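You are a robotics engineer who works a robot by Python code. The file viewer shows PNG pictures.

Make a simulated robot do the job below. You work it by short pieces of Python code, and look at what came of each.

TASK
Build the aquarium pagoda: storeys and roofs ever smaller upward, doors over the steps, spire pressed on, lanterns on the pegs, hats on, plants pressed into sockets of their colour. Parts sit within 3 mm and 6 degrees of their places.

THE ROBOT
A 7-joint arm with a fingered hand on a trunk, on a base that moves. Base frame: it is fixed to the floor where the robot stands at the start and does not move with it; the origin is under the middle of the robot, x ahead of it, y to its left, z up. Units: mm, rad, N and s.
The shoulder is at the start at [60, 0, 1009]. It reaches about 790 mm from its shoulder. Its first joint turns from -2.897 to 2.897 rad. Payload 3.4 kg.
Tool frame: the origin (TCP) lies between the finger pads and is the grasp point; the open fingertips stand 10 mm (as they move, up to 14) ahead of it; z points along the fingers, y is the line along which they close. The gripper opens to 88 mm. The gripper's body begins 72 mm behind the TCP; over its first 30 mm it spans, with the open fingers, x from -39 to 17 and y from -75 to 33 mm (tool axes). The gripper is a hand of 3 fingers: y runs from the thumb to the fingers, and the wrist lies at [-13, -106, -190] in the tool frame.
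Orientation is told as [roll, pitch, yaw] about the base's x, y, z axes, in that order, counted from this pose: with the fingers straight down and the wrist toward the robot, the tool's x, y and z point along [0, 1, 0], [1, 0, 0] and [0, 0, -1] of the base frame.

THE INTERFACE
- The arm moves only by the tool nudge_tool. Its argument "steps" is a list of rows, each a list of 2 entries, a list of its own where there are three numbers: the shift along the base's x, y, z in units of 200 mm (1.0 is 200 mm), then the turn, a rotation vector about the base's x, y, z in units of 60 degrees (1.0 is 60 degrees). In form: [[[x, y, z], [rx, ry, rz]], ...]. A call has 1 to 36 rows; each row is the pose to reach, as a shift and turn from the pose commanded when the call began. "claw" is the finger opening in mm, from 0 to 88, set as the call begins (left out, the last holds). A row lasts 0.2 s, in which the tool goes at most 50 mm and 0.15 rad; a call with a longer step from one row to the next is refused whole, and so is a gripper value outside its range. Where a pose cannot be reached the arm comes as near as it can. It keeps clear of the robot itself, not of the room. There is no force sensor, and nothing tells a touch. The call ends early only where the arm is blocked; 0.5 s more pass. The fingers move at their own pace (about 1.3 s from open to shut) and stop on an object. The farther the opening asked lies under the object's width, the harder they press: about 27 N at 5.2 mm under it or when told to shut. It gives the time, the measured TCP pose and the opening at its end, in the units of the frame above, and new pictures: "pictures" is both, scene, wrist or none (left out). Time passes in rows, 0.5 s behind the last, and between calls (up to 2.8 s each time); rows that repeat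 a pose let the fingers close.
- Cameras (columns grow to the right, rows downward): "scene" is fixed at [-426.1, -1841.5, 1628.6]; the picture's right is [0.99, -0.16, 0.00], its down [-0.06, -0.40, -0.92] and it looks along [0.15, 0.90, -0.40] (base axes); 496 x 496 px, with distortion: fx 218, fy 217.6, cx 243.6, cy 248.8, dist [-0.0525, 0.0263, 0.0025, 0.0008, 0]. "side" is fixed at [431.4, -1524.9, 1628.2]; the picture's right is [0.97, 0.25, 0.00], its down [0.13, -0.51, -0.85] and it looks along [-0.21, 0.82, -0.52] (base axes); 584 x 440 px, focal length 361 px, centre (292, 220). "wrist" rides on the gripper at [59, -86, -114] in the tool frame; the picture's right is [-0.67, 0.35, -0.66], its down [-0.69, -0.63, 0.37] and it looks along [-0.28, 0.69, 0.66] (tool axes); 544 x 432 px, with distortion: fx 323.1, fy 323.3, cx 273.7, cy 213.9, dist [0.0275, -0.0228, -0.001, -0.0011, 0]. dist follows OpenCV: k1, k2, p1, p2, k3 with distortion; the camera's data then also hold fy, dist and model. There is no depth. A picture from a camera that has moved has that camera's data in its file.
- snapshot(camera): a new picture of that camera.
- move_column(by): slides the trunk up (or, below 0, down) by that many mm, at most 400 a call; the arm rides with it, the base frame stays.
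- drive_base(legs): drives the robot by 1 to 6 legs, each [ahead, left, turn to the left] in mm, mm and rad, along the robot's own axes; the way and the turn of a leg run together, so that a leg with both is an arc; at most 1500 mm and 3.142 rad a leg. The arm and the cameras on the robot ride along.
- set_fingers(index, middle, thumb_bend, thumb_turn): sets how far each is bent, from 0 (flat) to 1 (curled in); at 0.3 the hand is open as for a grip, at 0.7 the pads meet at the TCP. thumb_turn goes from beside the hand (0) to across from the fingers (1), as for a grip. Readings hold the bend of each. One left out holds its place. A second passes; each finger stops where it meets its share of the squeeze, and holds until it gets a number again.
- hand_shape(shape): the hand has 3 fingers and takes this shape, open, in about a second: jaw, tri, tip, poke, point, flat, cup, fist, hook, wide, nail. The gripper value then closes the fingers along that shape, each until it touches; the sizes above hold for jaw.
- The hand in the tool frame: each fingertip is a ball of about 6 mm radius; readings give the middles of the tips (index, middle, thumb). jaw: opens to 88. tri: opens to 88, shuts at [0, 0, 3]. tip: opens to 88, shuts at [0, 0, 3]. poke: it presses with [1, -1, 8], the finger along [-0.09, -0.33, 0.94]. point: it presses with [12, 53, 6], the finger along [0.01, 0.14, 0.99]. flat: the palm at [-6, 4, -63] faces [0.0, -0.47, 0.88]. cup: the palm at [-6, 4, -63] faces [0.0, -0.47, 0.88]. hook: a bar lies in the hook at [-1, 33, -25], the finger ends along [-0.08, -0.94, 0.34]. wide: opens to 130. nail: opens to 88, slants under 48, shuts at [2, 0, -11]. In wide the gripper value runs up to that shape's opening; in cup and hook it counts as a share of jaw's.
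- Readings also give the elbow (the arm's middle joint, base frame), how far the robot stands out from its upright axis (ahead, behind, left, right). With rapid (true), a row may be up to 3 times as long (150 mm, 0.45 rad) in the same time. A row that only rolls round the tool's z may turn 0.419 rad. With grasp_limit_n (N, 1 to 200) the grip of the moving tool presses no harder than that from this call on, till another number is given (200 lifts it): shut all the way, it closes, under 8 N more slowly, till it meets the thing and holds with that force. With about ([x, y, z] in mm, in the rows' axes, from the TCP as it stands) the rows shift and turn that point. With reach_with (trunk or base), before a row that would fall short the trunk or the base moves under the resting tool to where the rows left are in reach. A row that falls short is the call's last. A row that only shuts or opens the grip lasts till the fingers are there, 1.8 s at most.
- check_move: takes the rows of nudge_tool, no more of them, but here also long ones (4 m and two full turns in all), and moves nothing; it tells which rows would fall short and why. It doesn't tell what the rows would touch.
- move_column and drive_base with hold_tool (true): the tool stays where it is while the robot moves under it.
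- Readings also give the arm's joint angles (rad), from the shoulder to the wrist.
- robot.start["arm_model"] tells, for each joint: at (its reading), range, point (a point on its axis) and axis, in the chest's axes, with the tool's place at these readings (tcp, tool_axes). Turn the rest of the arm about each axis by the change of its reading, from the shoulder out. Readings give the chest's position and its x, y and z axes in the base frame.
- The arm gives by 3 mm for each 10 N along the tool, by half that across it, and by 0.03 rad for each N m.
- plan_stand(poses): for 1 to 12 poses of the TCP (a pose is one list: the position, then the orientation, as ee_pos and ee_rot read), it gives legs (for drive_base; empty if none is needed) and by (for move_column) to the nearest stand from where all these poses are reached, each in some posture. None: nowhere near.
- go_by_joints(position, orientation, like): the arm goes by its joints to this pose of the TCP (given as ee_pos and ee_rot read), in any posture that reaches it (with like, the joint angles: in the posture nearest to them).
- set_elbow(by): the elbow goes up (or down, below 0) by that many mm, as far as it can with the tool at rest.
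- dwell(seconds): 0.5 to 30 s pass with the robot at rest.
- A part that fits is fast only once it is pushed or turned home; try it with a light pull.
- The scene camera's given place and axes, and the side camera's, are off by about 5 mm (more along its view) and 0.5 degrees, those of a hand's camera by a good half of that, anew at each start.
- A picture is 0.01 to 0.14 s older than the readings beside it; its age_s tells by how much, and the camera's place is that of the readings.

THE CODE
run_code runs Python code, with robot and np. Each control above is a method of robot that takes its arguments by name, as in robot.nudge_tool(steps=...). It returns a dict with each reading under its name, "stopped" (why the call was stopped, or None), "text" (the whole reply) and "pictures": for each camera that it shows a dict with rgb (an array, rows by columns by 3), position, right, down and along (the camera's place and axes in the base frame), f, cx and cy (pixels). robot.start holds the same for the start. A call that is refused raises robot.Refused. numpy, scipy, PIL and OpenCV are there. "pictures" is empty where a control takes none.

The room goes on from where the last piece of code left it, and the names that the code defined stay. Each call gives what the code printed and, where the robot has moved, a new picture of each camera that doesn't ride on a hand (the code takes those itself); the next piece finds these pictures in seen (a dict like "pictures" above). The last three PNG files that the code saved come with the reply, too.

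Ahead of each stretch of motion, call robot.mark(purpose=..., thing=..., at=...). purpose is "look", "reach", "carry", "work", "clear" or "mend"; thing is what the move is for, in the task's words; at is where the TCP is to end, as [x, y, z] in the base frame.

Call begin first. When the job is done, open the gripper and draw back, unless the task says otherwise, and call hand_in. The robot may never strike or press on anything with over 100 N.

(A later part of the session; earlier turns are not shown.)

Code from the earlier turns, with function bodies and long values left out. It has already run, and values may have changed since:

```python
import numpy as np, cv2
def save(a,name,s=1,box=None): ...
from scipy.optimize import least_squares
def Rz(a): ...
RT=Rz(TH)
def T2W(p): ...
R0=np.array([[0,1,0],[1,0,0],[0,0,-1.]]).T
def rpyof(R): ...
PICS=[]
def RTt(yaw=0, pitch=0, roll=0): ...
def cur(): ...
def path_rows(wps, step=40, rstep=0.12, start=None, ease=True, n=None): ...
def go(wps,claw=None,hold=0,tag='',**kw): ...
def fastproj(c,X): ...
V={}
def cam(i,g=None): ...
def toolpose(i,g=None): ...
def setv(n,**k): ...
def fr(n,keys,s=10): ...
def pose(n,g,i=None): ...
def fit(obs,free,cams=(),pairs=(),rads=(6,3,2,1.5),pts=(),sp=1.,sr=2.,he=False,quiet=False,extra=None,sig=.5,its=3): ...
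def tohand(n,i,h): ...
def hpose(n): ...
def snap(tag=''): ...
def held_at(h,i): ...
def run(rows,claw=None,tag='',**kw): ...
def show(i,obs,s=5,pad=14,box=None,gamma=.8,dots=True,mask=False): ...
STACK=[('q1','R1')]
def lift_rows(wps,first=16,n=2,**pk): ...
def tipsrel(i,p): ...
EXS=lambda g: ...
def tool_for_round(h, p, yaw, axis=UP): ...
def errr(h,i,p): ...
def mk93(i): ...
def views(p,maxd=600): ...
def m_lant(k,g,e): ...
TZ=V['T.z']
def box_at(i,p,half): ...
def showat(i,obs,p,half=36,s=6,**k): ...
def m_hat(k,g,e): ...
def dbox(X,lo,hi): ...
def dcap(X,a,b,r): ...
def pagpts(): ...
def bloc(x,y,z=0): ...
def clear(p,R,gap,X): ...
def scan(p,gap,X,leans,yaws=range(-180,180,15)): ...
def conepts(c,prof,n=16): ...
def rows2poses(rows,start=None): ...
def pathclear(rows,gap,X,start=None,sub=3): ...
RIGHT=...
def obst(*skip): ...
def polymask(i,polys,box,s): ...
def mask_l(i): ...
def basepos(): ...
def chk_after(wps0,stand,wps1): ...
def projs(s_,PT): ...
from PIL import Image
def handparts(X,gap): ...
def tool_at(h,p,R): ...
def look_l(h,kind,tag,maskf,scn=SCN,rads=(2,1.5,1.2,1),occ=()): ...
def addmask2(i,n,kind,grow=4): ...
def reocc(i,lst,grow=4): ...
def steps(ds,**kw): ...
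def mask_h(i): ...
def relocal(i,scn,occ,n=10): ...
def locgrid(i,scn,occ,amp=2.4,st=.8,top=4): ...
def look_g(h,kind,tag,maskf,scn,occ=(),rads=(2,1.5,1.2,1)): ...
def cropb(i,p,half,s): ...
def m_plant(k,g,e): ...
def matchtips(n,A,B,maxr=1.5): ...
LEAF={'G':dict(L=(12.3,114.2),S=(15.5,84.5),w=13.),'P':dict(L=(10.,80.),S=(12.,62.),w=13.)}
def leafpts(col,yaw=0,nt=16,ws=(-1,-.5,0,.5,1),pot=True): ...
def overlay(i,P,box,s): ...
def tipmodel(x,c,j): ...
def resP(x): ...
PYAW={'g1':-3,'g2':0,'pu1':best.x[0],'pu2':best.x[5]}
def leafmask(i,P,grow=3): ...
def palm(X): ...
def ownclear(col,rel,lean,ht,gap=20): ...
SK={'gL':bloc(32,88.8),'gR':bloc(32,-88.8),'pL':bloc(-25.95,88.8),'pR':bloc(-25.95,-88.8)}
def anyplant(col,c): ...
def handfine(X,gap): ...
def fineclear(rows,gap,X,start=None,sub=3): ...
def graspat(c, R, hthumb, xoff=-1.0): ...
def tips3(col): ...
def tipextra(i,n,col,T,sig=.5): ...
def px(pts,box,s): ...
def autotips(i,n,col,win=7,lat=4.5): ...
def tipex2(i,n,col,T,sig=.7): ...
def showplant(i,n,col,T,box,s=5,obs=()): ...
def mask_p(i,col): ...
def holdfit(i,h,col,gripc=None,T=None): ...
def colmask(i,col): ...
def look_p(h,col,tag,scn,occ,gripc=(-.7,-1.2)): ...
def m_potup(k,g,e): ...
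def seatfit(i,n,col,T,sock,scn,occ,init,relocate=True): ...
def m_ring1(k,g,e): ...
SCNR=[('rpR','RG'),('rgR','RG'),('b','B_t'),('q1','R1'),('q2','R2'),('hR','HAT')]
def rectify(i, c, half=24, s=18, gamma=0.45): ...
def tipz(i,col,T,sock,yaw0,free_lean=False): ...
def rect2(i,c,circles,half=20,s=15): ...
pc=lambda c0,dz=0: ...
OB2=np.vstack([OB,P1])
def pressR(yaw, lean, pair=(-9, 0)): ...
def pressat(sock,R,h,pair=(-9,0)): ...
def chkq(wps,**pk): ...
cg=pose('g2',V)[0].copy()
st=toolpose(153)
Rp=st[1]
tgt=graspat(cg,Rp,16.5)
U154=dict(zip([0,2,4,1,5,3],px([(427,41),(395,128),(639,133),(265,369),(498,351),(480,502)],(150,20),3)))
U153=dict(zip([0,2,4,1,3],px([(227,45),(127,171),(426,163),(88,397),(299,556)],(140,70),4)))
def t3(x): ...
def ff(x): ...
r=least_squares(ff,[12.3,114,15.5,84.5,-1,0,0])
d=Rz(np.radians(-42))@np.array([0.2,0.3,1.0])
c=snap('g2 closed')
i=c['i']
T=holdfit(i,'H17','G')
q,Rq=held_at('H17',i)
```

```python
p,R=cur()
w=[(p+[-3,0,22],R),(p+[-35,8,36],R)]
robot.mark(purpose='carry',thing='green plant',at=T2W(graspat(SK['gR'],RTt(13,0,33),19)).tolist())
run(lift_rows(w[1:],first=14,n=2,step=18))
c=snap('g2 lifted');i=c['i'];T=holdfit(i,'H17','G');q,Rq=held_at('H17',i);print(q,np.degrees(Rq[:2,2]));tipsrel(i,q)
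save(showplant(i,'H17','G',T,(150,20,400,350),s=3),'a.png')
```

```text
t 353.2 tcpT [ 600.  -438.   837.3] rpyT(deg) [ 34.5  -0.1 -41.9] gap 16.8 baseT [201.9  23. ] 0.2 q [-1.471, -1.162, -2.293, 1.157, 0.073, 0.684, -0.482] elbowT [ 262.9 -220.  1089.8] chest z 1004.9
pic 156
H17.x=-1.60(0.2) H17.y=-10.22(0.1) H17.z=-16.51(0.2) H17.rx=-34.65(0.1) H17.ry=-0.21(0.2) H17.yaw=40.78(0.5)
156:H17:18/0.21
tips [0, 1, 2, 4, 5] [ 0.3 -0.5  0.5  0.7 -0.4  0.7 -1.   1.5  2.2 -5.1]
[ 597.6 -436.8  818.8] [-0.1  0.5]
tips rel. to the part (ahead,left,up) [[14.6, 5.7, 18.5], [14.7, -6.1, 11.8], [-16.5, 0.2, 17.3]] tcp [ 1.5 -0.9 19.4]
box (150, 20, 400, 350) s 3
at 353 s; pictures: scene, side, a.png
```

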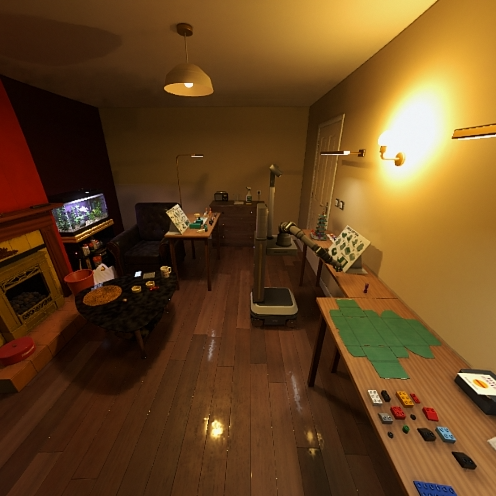

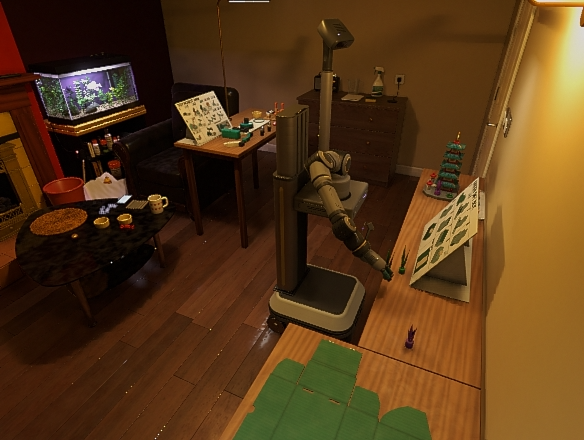

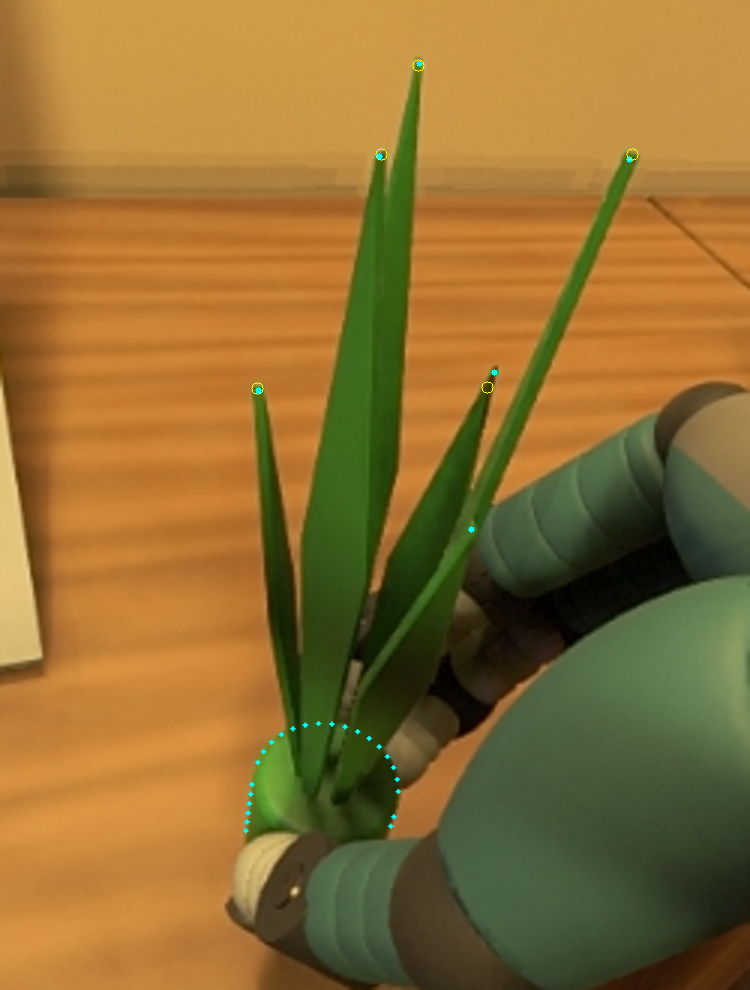

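```python
from scipy.spatial import cKDTree
def heldclear(rows,h,col,X,start=None):
    tr=cKDTree(X);q,Rq=hpose(h);L=q+leafpts(col,0,nt=14,ws=(-1,0,1))@Rq.T;out=[]
    P=[start if start is not None else cur()]+rows2poses(rows,start)
    for (a,Ra),(b,Rb) in zip(P[:-1],P[1:]):
        out.append(min(tr.query(a+(b-a)*t+L@(Rb@R0.T).T)[0].min() for t in(.33,.67,1)))
    print('held clearance',' '.join('%.0f'%o for o in out));return min(out)
RIGHT.pop('g2',None)
hov=SK['gR']+[0,-12,24]
def TR(c,y): return tool_for_round('H17',np.array(c,float),y)
w=[TR((566,-390,822),-41),TR((564,-300,823),-36),TR((612,-100,823),-23),TR((652,110,830),-4),TR((728,245,830),10),TR(hov,13)]
print([(a.round(),np.degrees(rpyof(b)).round(1)) for a,b in w])
rows=path_rows(w,step=36);print(len(rows));X=np.vstack([OB2,obst()])
a=pathclear(rows,18,X);b=heldclear(rows,'H17','G',X);t=chkq(w+[TR(SK['gR'],13)],step=36);print(t)
```

```text
[(array([ 567., -392.,  841.]), array([ 34.7,   0.2, -40.9])), (array([ 565., -302.,  842.]), array([ 34.7,   0.2, -35.9])), (array([ 613., -102.,  842.]), array([ 34.7,   0.2, -22.9])), (array([654., 109., 849.]), array([34.7,  0.2, -3.9])), (array([730., 244., 849.]), array([34.7,  0.2, 10.1])), (array([755., 307., 843.]), array([34.7,  0.2, 13.1]))]
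24
clearance 81t 69i 47i 29i 26i 36i 53m 69b 76i 67i 59m 52m 47m 41m 35m 34m 46m 50b 58b 78b 79t 52t 33t 26t
held clearance 73 67 53 50 53 69 88 88 79 70 63 58 54 50 49 56 76 101 128 102 76 53 39 38
every row is in reach
at 353 s; pictures: scene, side
```

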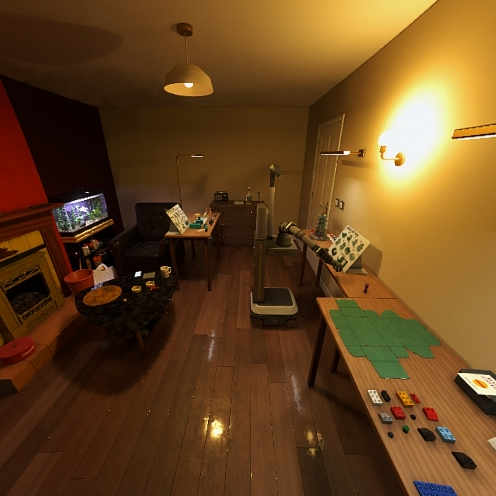

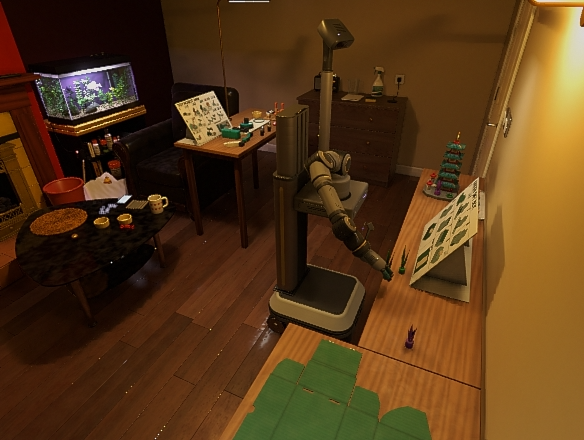

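```python
robot.mark(purpose='carry',thing='green plant',at=T2W(TR(SK['gR']+[0,0,3],13)[0]).tolist())
run(rows)
c=snap('g2 hover');i=c['i'];T=holdfit(i,'H17','G');q,Rq=held_at('H17',i);print(q,np.degrees(Rq[:2,2]));tipsrel(i,q)
save(showplant(i,'H17','G',T,(0,0,420,432),s=2.5,obs=SCNR),'a.png')
```

```text
t 358.9 tcpT [754.6 307.7 842. ] rpyT(deg) [34.2  0.3 13. ] gap 16.8 baseT [201.9  23. ] 0.2 q [-2.861, -0.899, -2.334, 1.628, -0.363, 0.122, 0.41] elbowT [ 475.5   -4.7 1150.2] chest z 1006.5
pic 157
H17.x=-1.61(0.2) H17.y=-9.44(0.1) H17.z=-16.79(0.2) H17.rx=-31.09(0.1) H17.ry=0.23(0.3) H17.yaw=37.21(0.8)
157:H17:18/0.22
tips [0, 1, 4, 5] [ 0.3 -0.6  0.1  0.9 -0.9  1.   1.5 -2.6]
[753.8 309.5 822.1] [ 1.2 -2.9]
tips rel. to the part (ahead,left,up) [[14.8, 5.0, 18.1], [14.8, -6.8, 11.5], [-15.0, -0.0, 16.4]] tcp [ 1.7 -1.6 19.2]
box (0, 0, 420, 432) s 2.5
at 359 s; pictures: scene, side, a.png
```

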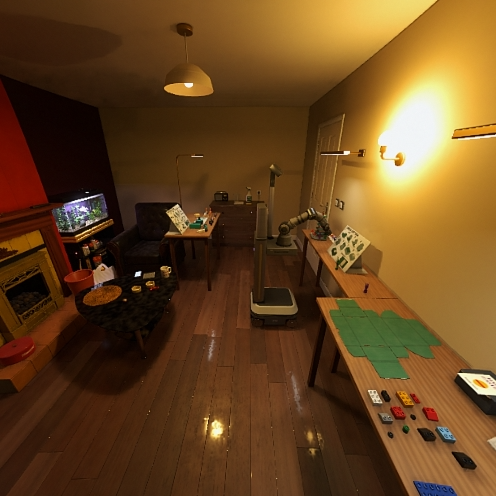

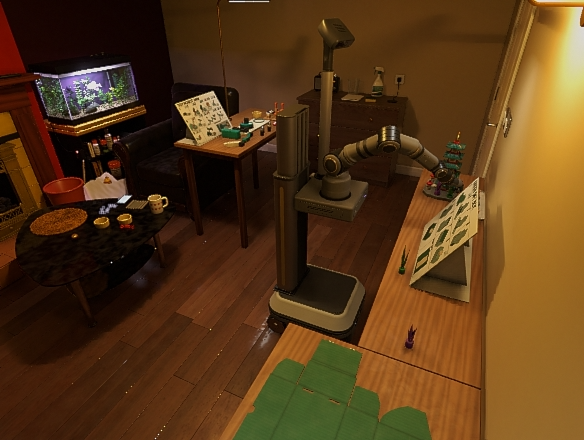

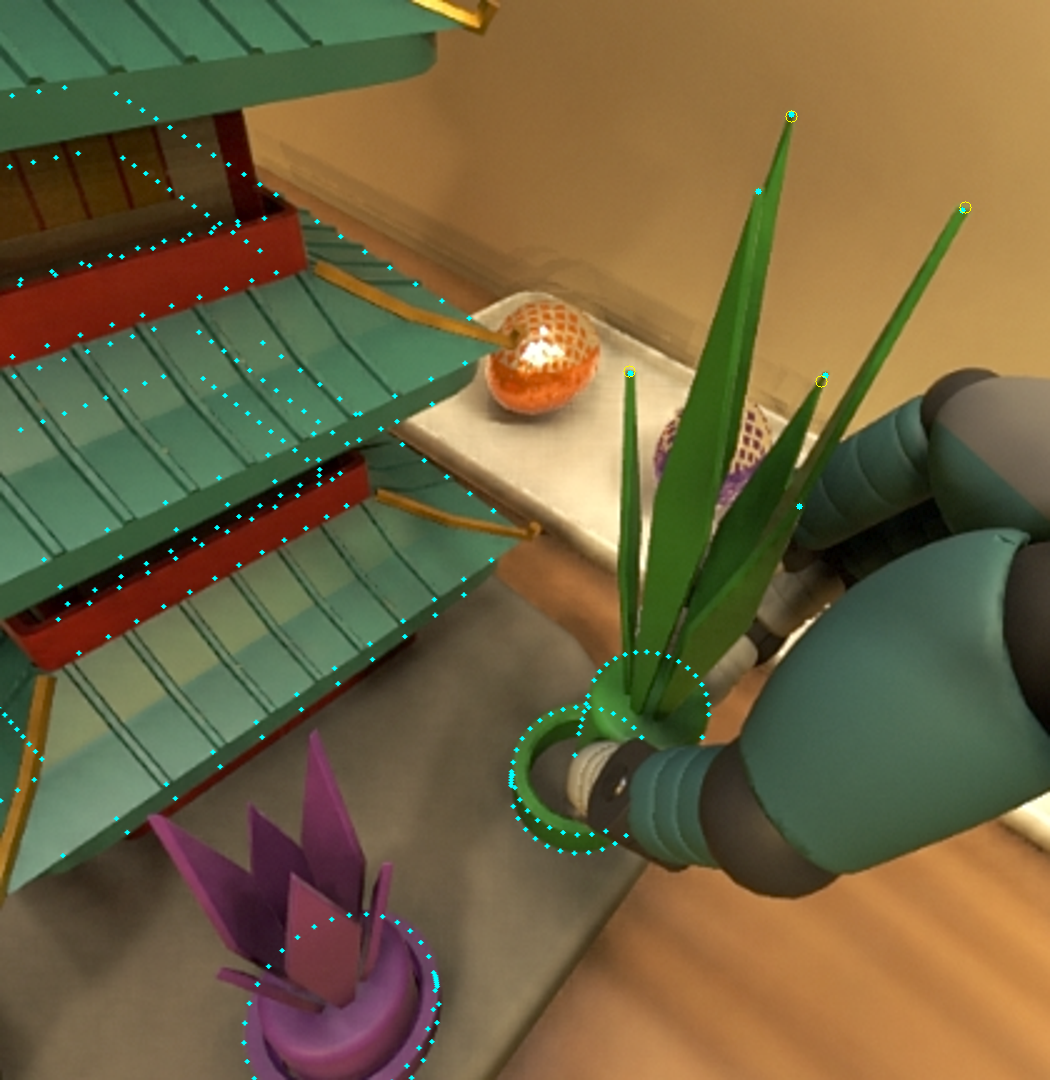

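```python
print(STACK)
PUR=SK['pR']+[0,0,1.4]+leafpts('P',16,nt=60,ws=np.linspace(-1,1,7),pot=False)
def loc_p(i,h,col,scn,occ,extra=()):
    PICS[i]['mask']=PICS[i]['handmask'].copy()
    q,Rq=pose(h,V,i);leafmask(i,q+leafpts(col,0,nt=60,ws=np.linspace(-1,1,7),pot=False)@Rq.T,5)
    for e in extra: leafmask(i,e,5)
    locgrid(i,scn,[(h,'PL')]+list(occ))
SCG=[('rpR','RG'),('rgR','RG'),('q1','R1'),('q2','R2')]
loc_p(157,'H17','G',SCG,[('p1s','PU')]+list(STACK),[PUR])
errr('H17',157,SK['gR'])
save(show(157,SCG+[('H17','PL')],s=3,box=(0,100,330,432)),'a.png')
st=toolpose(157);w=[TR(SK['gR']+[0,-2,16],13),TR(SK['gR']+[0,0,10.2],13)]
print(chkq(w+[TR(SK['gR']+[0,0,0],13)],start=st,step=8))
```

```text
[('q5', 'R5x'), ('p5', 'S5t'), ('q4', 'R4'), ('p4', 'S4t'), ('q3', 'R3'), ('p3', 'S3t'), ('q2', 'R2'), ('p2', 'S2t'), ('q1', 'R1')]
loc [66, 70, 66, 65] [-0.8 -1.   1.2  4.2  0.5 -0.4] 3.2s
held - target [  0.  -10.1  23.8] lean [ 1.3 -3.1] cam corr [-0.8 -1.   1.2  4.2  0.5 -0.4]
box (0, 100, 330, 432) s 3
every row is in reach
at 359 s; pictures: scene, side, a.png
```

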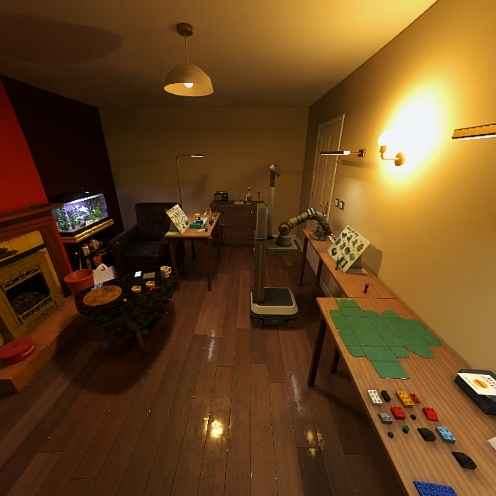

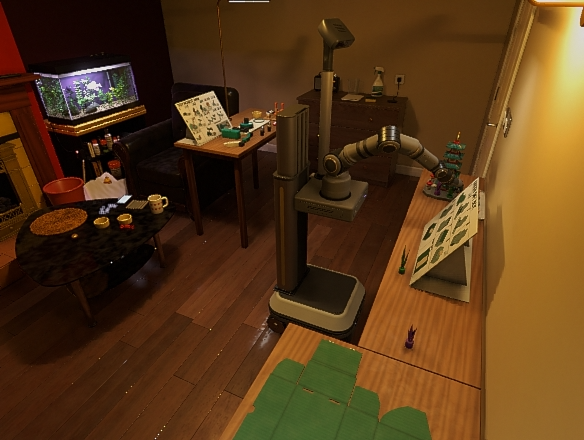

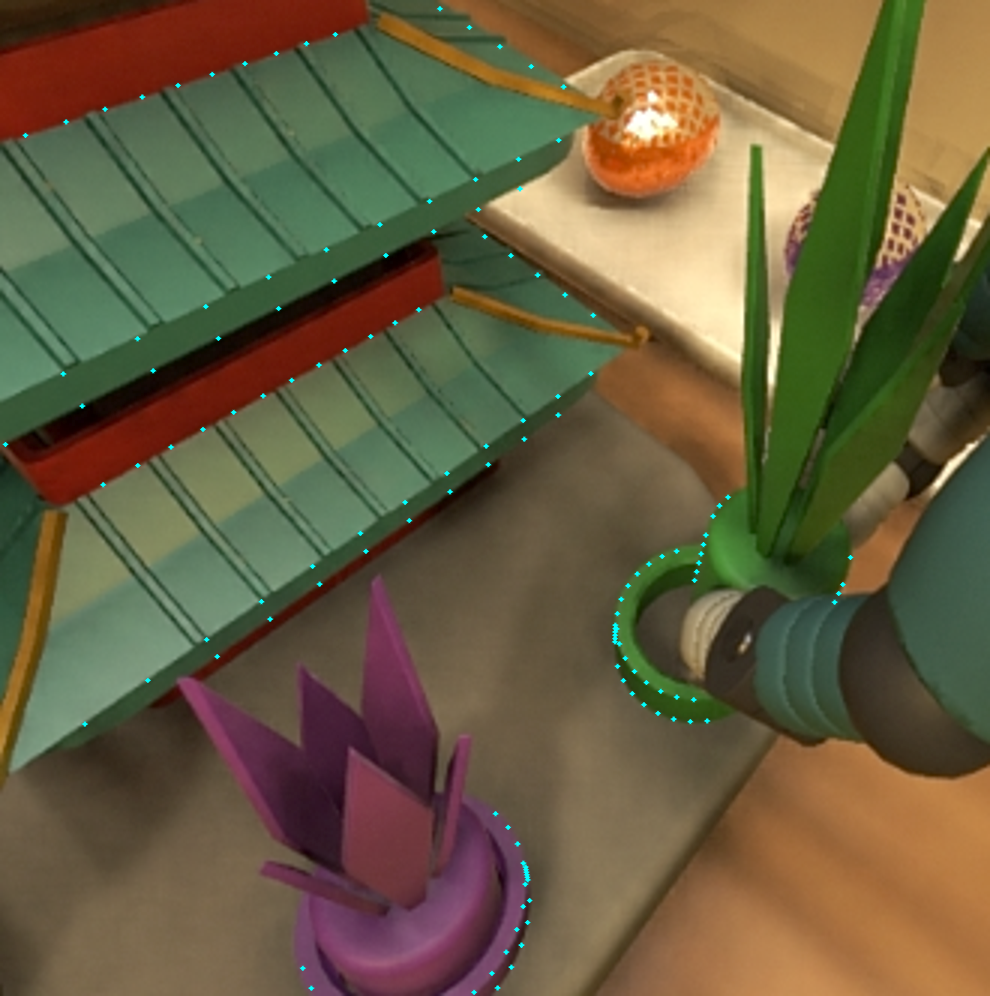

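```python
w=[TR(SK['gR']+[0,-2,16],13),TR(SK['gR']+[0,0,10.4],13)]
go(w,start=st,step=7)
c=snap('g2 above');i=c['i'];T=holdfit(i,'H17','G');loc_p(i,'H17','G',SCG,[('p1s','PU')]+list(STACK),[PUR]);errr('H17',i,SK['gR']);tipsrel(i,held_at('H17',i)[0])
save(showplant(i,'H17','G',T,(0,0,420,432),s=2.5,obs=SCG),'a.png')
save(showat(i,SCG+[('H17','PL')],SK['gR']+[0,0,14],half=48,s=9),'b.png')
```

```text
t 360.1 tcpT [754.4 320.7 828.7] rpyT(deg) [30.9 -0.1 13.1] gap 16.8 baseT [201.9  23. ] 0.2 q [-2.869, -0.967, -2.269, 1.606, -1.119, 0.178, 1.087] elbowT [ 485.6   -7.  1133.9] chest z 1006.0
["joints allow a turn about the tool's z of: [0.698, -0.349]"]
pic 158
H17.x=-1.30(0.2) H17.y=-9.55(0.1) H17.z=-16.99(0.2) H17.rx=-30.98(0.1) H17.ry=0.21(0.3) H17.yaw=37.18(0.8)
158:H17:19/0.21
tips [0, 1, 4, 5] [ 0.4 -1.   0.4  0.9 -1.2  1.3  1.3 -2.5]
loc [59, 57, 68, 57] [ 1.1 -1.4 -0.3  5.1 -1.  -1.2] 3.1s
held - target [ 0.1  0.8 10.6] lean [-0.  -0.3] cam corr [ 1.1 -1.4 -0.3  5.1 -1.  -1.2]
tips rel. to the part (ahead,left,up) [[14.3, 5.9, 18.2], [14.3, -6.2, 12.2], [-15.5, 0.8, 16.4]] tcp [ 1.2 -0.6 19.5]
box (0, 0, 420, 432) s 2.5
box (206, 251, 302, 347) s 9
at 360 s; pictures: scene, side, a.png, b.png
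```

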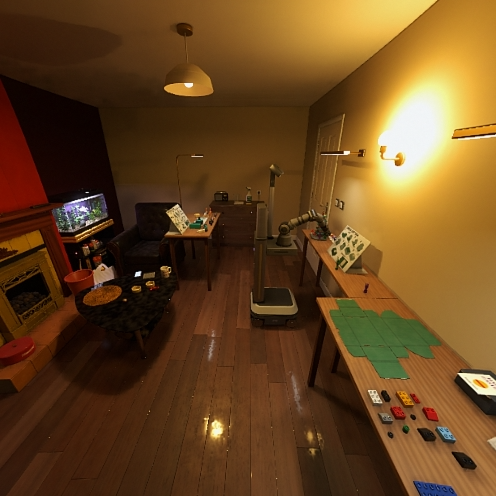

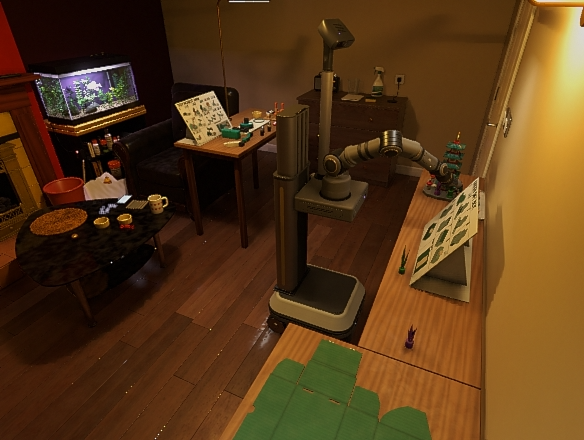

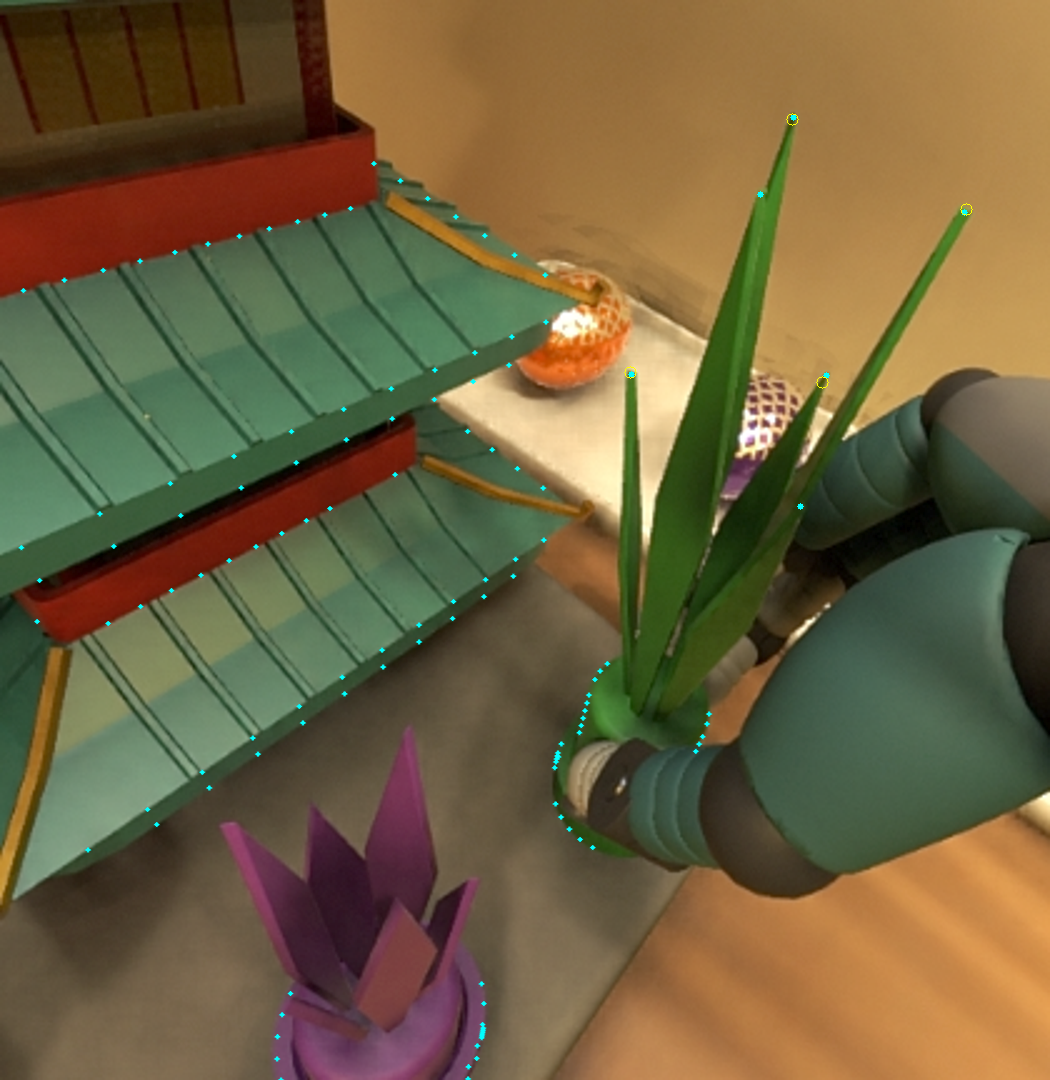

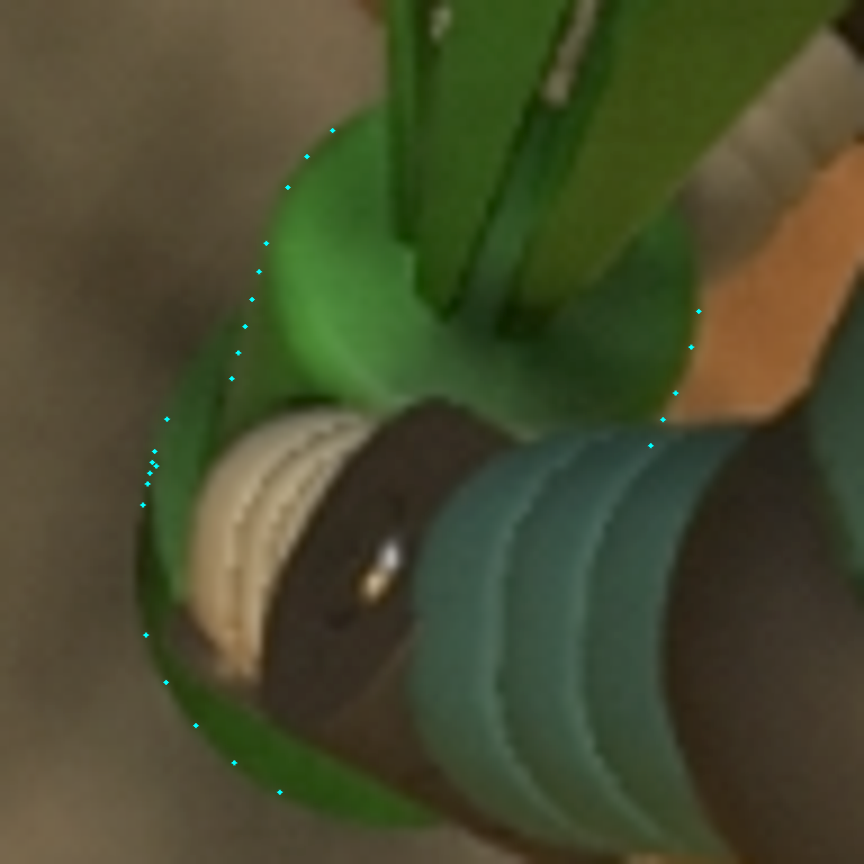

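```python
steps([(-.1,-.8,-.8),(-.1,-.8,-2.6),(-.1,-.8,-4.4),(-.1,-.8,-6.2),(-.1,-.8,-7.6)])
c=snap('g2 in');i=c['i'];T=holdfit(i,'H17','G');loc_p(i,'H17','G',SCG,[('p1s','PU')]+list(STACK),[PUR]);errr('H17',i,SK['gR']);tipsrel(i,held_at('H17',i)[0])
save(showplant(i,'H17','G',T,(0,0,420,432),s=2.5,obs=SCG),'a.png')
save(showat(i,SCG+[('H17','PL')],SK['gR']+[0,0,14],half=48,s=9),'b.png')
```

```text
t 361.4 tcpT [754.5 318.  821.6] rpyT(deg) [30.9 -0.2 13.1] gap 16.8 baseT [201.9  23. ] 0.2 q [-2.829, -1.031, -2.204, 1.606, -1.323, 0.215, 1.223] elbowT [ 494.1  -15.3 1122.5] chest z 1006.5
[[4.9, 13.1, 4.5], [-8.6, 13.1, 3.4], [-0.3, -16.7, 3.3]]
pic 159
H17.x=-1.40(0.2) H17.y=-9.48(0.1) H17.z=-17.15(0.2) H17.rx=-30.58(0.1) H17.ry=0.37(0.3) H17.yaw=37.38(0.8)
159:H17:16/0.20
tips [0, 1, 4, 5] [ 0.5 -1.1  0.3  0.9 -1.1  1.4  1.2 -2.5]
loc [61, 62, 53, 62] [-0.7  0.2  1.1  5.8  0.6  2.4] 3.0s
held - target [ 0.1 -0.1  2.9] lean [ 0.3 -0.7] cam corr [-0.7  0.2  1.1  5.8  0.6  2.4]
tips rel. to the part (ahead,left,up) [[14.4, 5.7, 18.3], [14.5, -6.4, 12.2], [-15.4, 0.6, 16.6]] tcp [ 1.3 -0.8 19.6]
box (0, 0, 420, 432) s 2.5
box (207, 242, 303, 338) s 9
at 361 s; pictures: scene, side, a.png, b.png
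```

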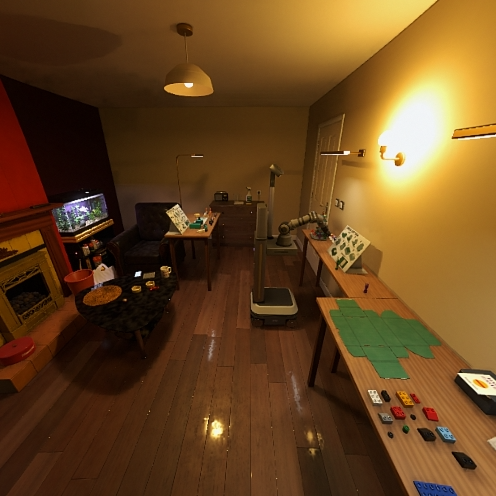

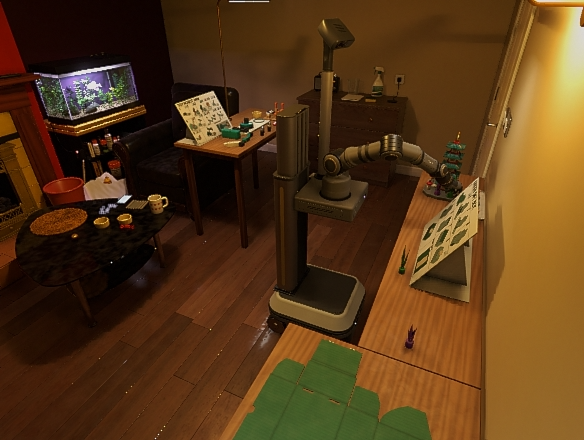

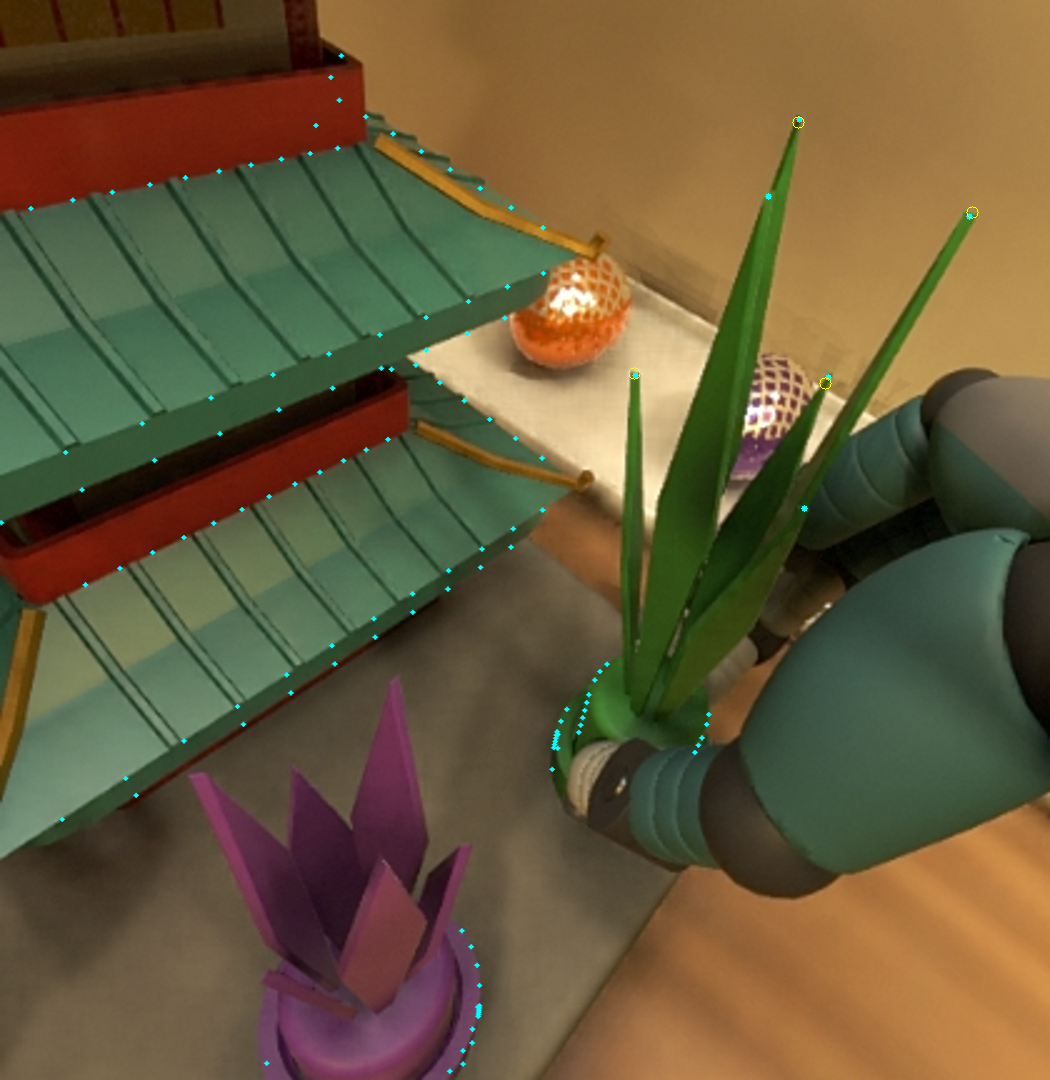

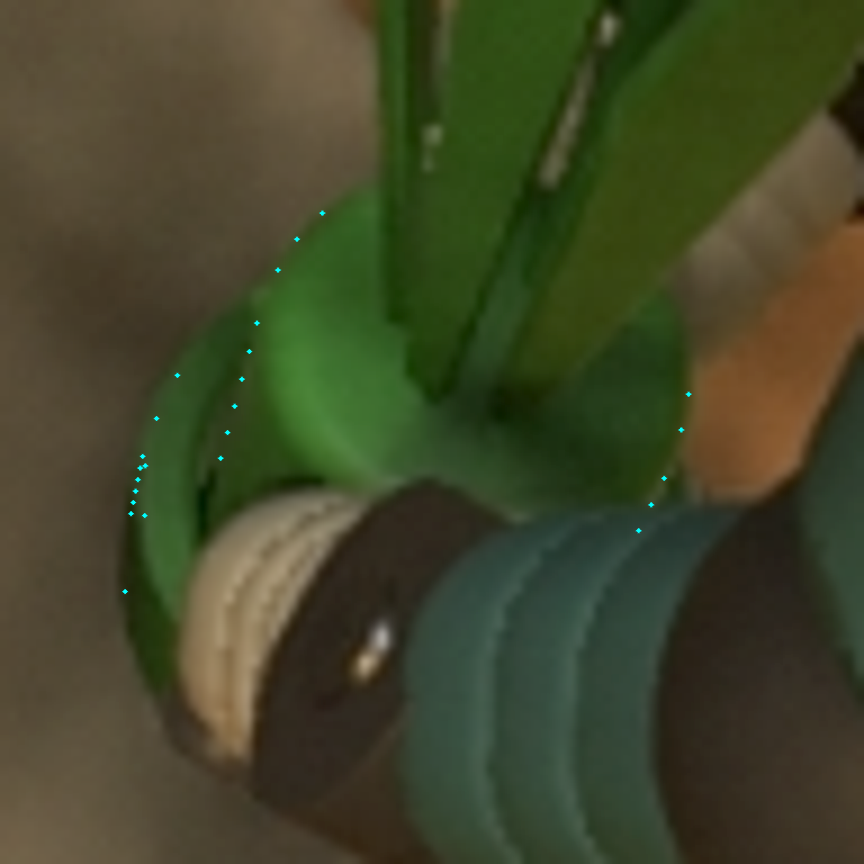

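```python
st=toolpose(159);q159=held_at('H17',159)
Rr,pt=pressR(13,30,(5,0));pp=graspat(SK['gR'],Rr,24.5+2,xoff=-.5);print(pt,pp,st[0])
print((pp-SK['gR']+np.array([[4.9,14,4],[-8.6,14,3.4],[0,-16,2.8]])@Rr.T)@Rz(np.radians(13)))
GS=SK['gR']+[0,0,2]+leafpts('G',0,nt=40,pot=False)@q159[1].T;GS=GS[GS[:,2]>799.6+25]
rows=[[(RT@np.array([0,0,-.7])/200).tolist(),[0,0,0]]]*2+path_rows([(pp,Rr)],start=st,n=2)
fineclear(rows,29,GS,start=st);pathclear(rows,29,OB2,start=st)
print(robot.check_move(steps=rows+[[(np.array(rows[-1][0])+[0,0,-8/200]).tolist(),rows[-1][1]]])['text'][:100])
robot.mark(purpose='work',thing='green plant',at=T2W(pp-[0,0,2]).tolist())
run(rows,claw=29,grasp_limit_n=12)
c=snap('g2 shoulder');i=c['i']
def seatlook(i,n,col,sock,scn,occ,init,extra=()):
    mask_p(i,col);q,Rq=init
    setv(n,x=sock[0],y=sock[1],z=sock[2]+1.5,rx=0,ry=0,yaw=float(np.degrees(np.arctan2(Rq[1,0],Rq[0,0]))))
    m0=PICS[i]['mask'].copy();PICS[i]['mask']=PICS[i]['handmask'].copy()
    leafmask(i,q+leafpts(col,0,nt=60,ws=np.linspace(-1,1,7),pot=False)@Rq.T,7)
    for e in extra: leafmask(i,e,5)
    locgrid(i,scn,[(n,'PU')]+list(occ));PICS[i]['mask']=m0
seatlook(i,'g2s','G',SK['gR'],SCG,[('p1s','PU')]+list(STACK),q159,[PUR])
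save(showplant(i,'g2s','G',{},(0,0,420,432),s=2.5,obs=SCG),'a.png');tipsrel(i,SK['gR'])
```

```text
3.9693276812005105 [753.3 318.4 828.4] [754.5 318.6 822.1]
[[ 14.1   5.3  26.9]
 [ 13.6  -6.7  20.6]
 [-16.    0.5  27.5]]
fine clearance 8t 9t 8t 8t
clearance 17i 17i 17i 17i
every row is in reach
fingertips at the last pose, as now bent (base frame): [[810.0, 187.0, 817.0],
t 363.6 tcpT [753.8 318.4 826.9] rpyT(deg) [29.5  3.9 13.1] gap 30.0 baseT [201.9  23. ] 0.2 q [-2.773, -1.131, -2.046, 1.548, -1.281, 0.421, 1.091] elbowT [ 495.2  -28.9 1102.8] chest z 1006.5
pic 160
loc [58, 58, 63, 63] [-0.8 -0.9  0.8  3.3  0.1  1.3] 3.3s
box (0, 0, 420, 432) s 2.5
tips rel. to the part (ahead,left,up) [[20.8, 4.3, 26.3], [20.7, -7.2, 20.6], [-21.7, 0.3, 26.6]] tcp [ 0.4 -1.5 28.6]
at 364 s; pictures: scene, side, a.png
```

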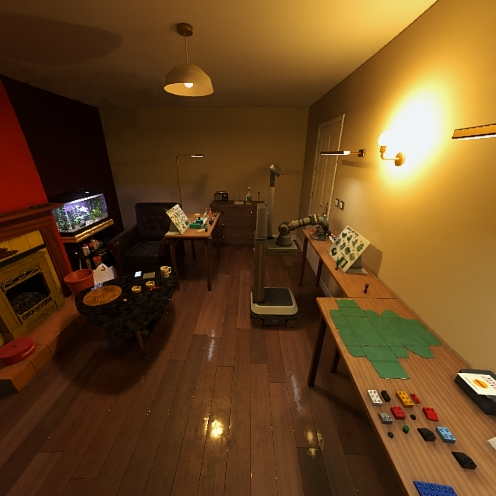

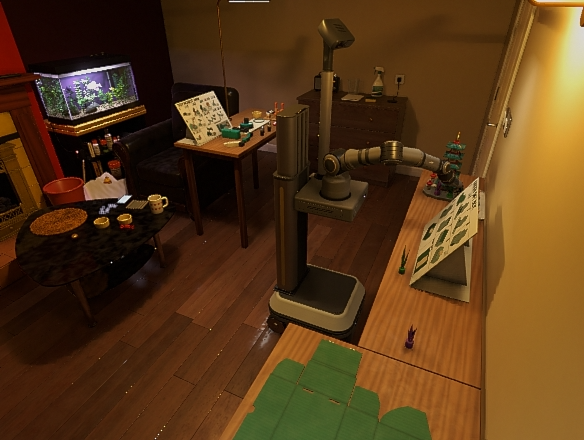

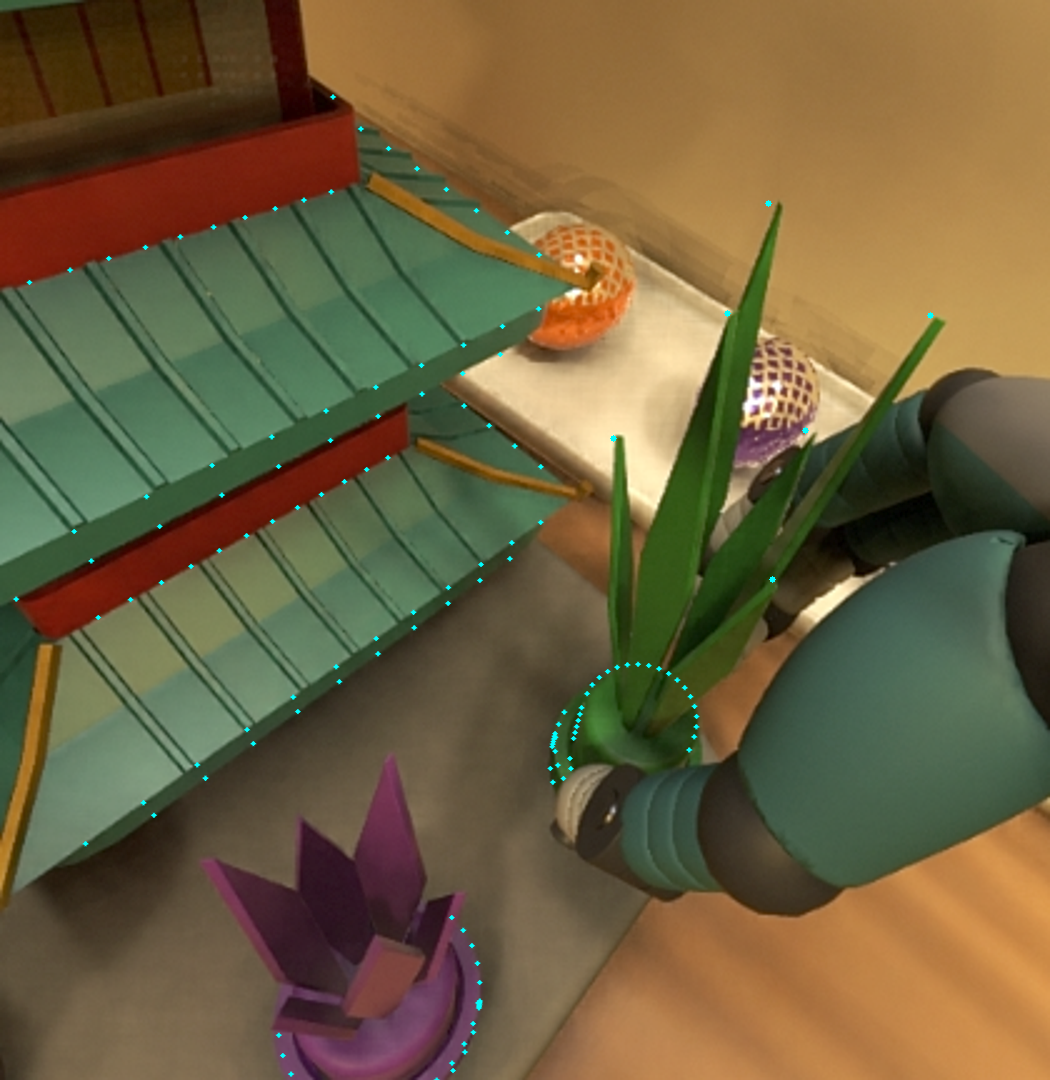

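```python
def seatz(i,n,col,sock,drop=(5,)):
    for it in range(3):
        T={j:v for j,v in autotips(i,n,col,win=8,lat=7 if it==0 else 4.5).items() if j not in drop}
        f=tipex2(i,n,col,T,.6)
        def ex(g):
            q,Rq=pose(n,g);c=q+Rq[:,2]*5;return np.r_[f(g),(c[:2]-sock[:2])/.4]
        occ_=PICS[i].get('occ');PICS[i]['occ']={}
        fit([(i,n,'PU')],{**fr(n,'x y z',2),**fr(n,'rx ry yaw',5)},rads=(2,1.2),extra=ex,quiet=True);PICS[i]['occ']=occ_
    q,Rq=pose(n,V);print(i,'tips',sorted(T),'plant - socket',(q-sock).round(2),'lean',np.degrees(Rq[:2,2]).round(1),'tip rms',np.sqrt(np.mean((f(V)*.6)**2)).round(2),'tcp z',(toolpose(i)[0][2]-sock[2]).round(1));return T
T=seatz(160,'g2s','G',SK['gR'])
save(showplant(160,'g2s','G',T,(200,60,400,350),s=3.5),'a.png')
```

```text
160 tips [0, 1, 4] plant - socket [-0.1 -0.1  1.4] lean [ 0.3 -0.4] tip rms 0.65 tcp z 28.6
box (200, 60, 400, 350) s 3.5
at 364 s; pictures: a.png
```

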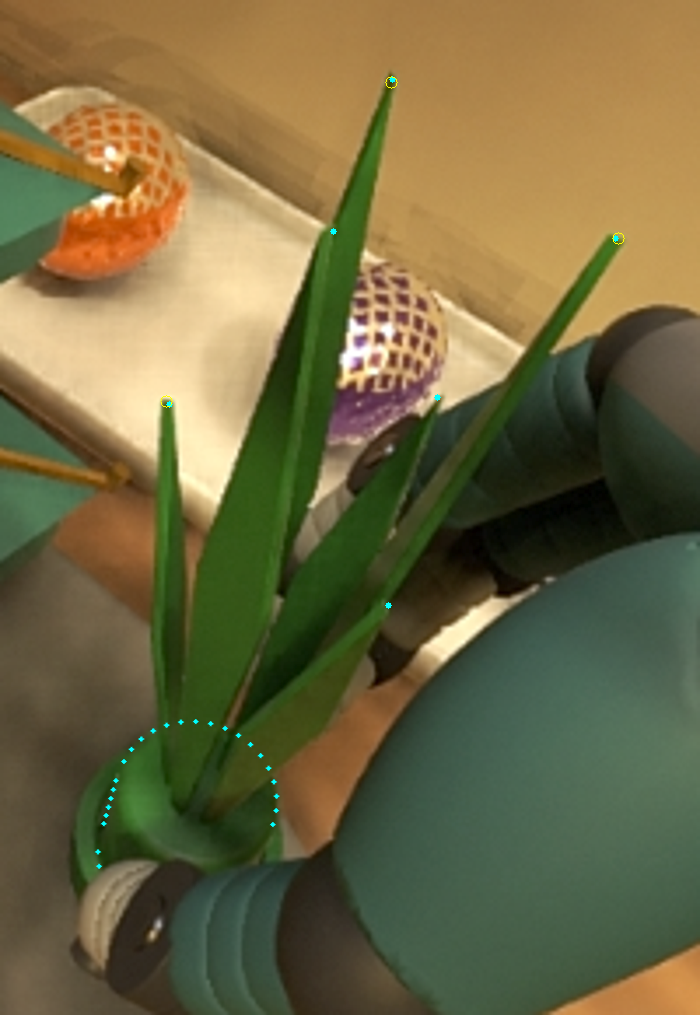

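```python
Y=Rz(np.radians(13))
robot.mark(purpose='work',thing='green plant',at=T2W(toolpose(160)[0]-[0,0,2]).tolist())
d0=Y@np.array([.3,.2,-.4])
seq=[d0]*3+[d0+Y@np.array([0,max(0,z-1.4)*.22,-z]) for z in(1.5,3,4.5,6,7.3,7.3)]
steps(seq,claw=10,grasp_limit_n=12)
def seatlook2(tag,n,col,sock,scn,occ,extra=(),drop=(5,)):
    c=snap(tag);i=c['i'];q,Rq=pose(n,V);seatlook(i,n,col,sock,scn,occ,(q,Rq),extra);T=seatz(i,n,col,sock,drop);tipsrel(i,sock);return i,T
i,T=seatlook2('g2 pressed','g2s','G',SK['gR'],SCG,[('p1s','PU')]+list(STACK),[PUR])
save(showplant(i,'g2s','G',T,(0,0,420,432),s=2.5,obs=SCG),'a.png')
```

```text
t 365.9 tcpT [753.3 319.6 826.6] rpyT(deg) [29.9  3.4 13.2] gap 13.5 baseT [201.9  23. ] 0.2 q [-2.777, -1.133, -2.053, 1.548, -1.29, 0.405, 1.1] elbowT [ 498.8  -28.5 1103.4] chest z 1006.8
[[5.2, 8.4, 2.3], [-10.1, 13.5, 3.0], [1.7, -9.9, 0.4]]
pic 161
loc [65, 71, 72, 71] [ 0.9 -0.5  0.6  6.  -1.5 -1.4] 3.2s
161 tips [0, 1, 4] plant - socket [ 0.1  0.3 -0.5] lean [ 0.8 -0.4] tip rms 1.03 tcp z 27.7
tips rel. to the part (ahead,left,up) [[8.8, 4.5, 27.8], [13.4, -8.4, 19.2], [-9.5, 0.5, 28.8]] tcp [ 0.3 -1.2 27.7]
box (0, 0, 420, 432) s 2.5
at 366 s; pictures: scene, side, a.png
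```

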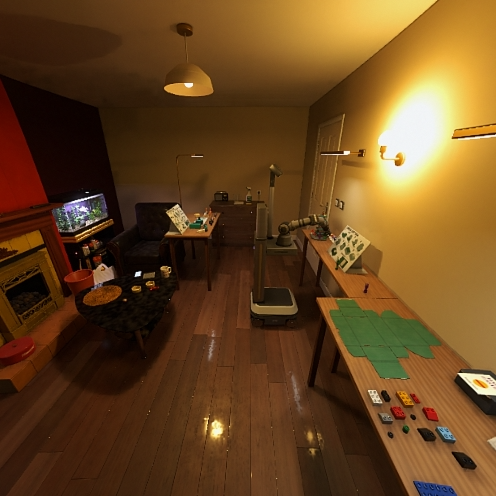

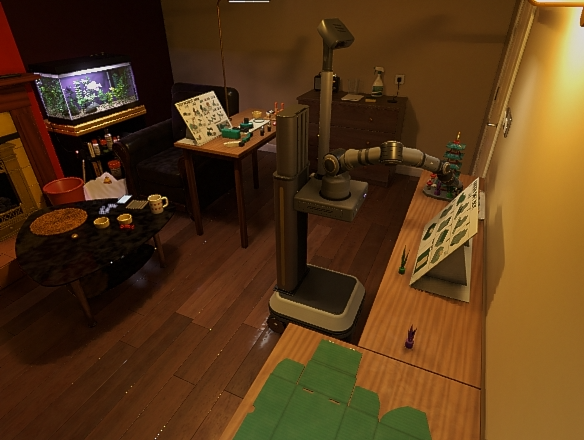

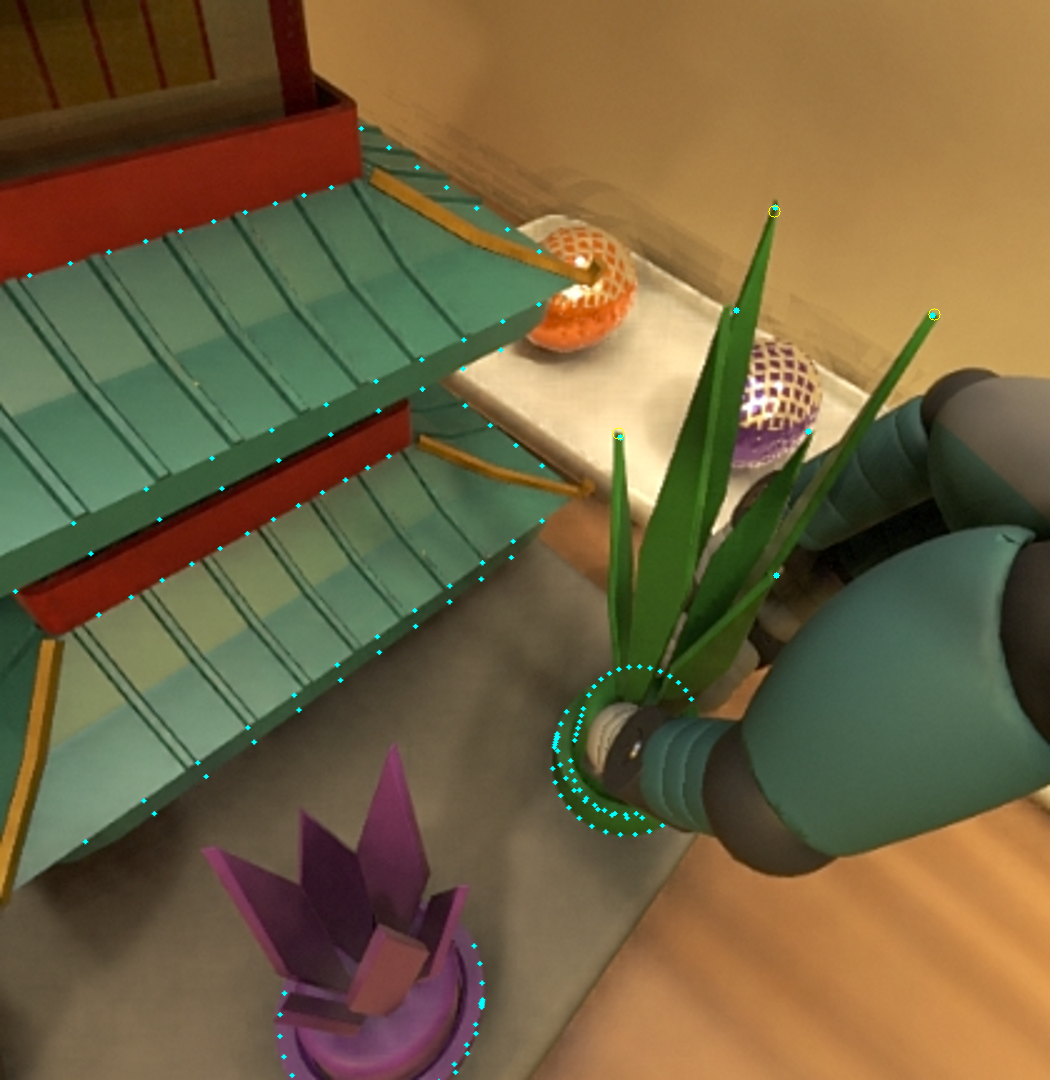

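```python
st=toolpose(160)   # unloaded pose at the shoulder; commanded = that + seq[-1]
cmd=st[0]+seq[-1]
steps([Y@np.array([0,.5,-2.2])]*2)
c=snap('g2 pressed2');i=c['i']
print(np.abs(PICS[161]['rgb'].astype(int)-PICS[i]['rgb']).mean())
a=[np.array(Image.fromarray(PICS[k]['rgb']).crop((190,60,400,350)).resize((630,870),Image.BICUBIC)) for k in(160,161,i)]
save(np.hstack(a),'a.png')
```

```text
t 366.4 tcpT [753.4 319.8 826.5] rpyT(deg) [29.9  3.4 13.2] gap 13.5 baseT [201.9  23. ] 0.2 q [-2.779, -1.136, -2.054, 1.545, -1.29, 0.405, 1.098] elbowT [ 498.1  -29.3 1101.9] chest z 1006.6
[[5.2, 8.4, 2.3], [-10.1, 13.5, 3.0], [1.7, -9.9, 0.4]]
pic 162
2.699820147966594
at 366 s; pictures: scene, side, a.png
```

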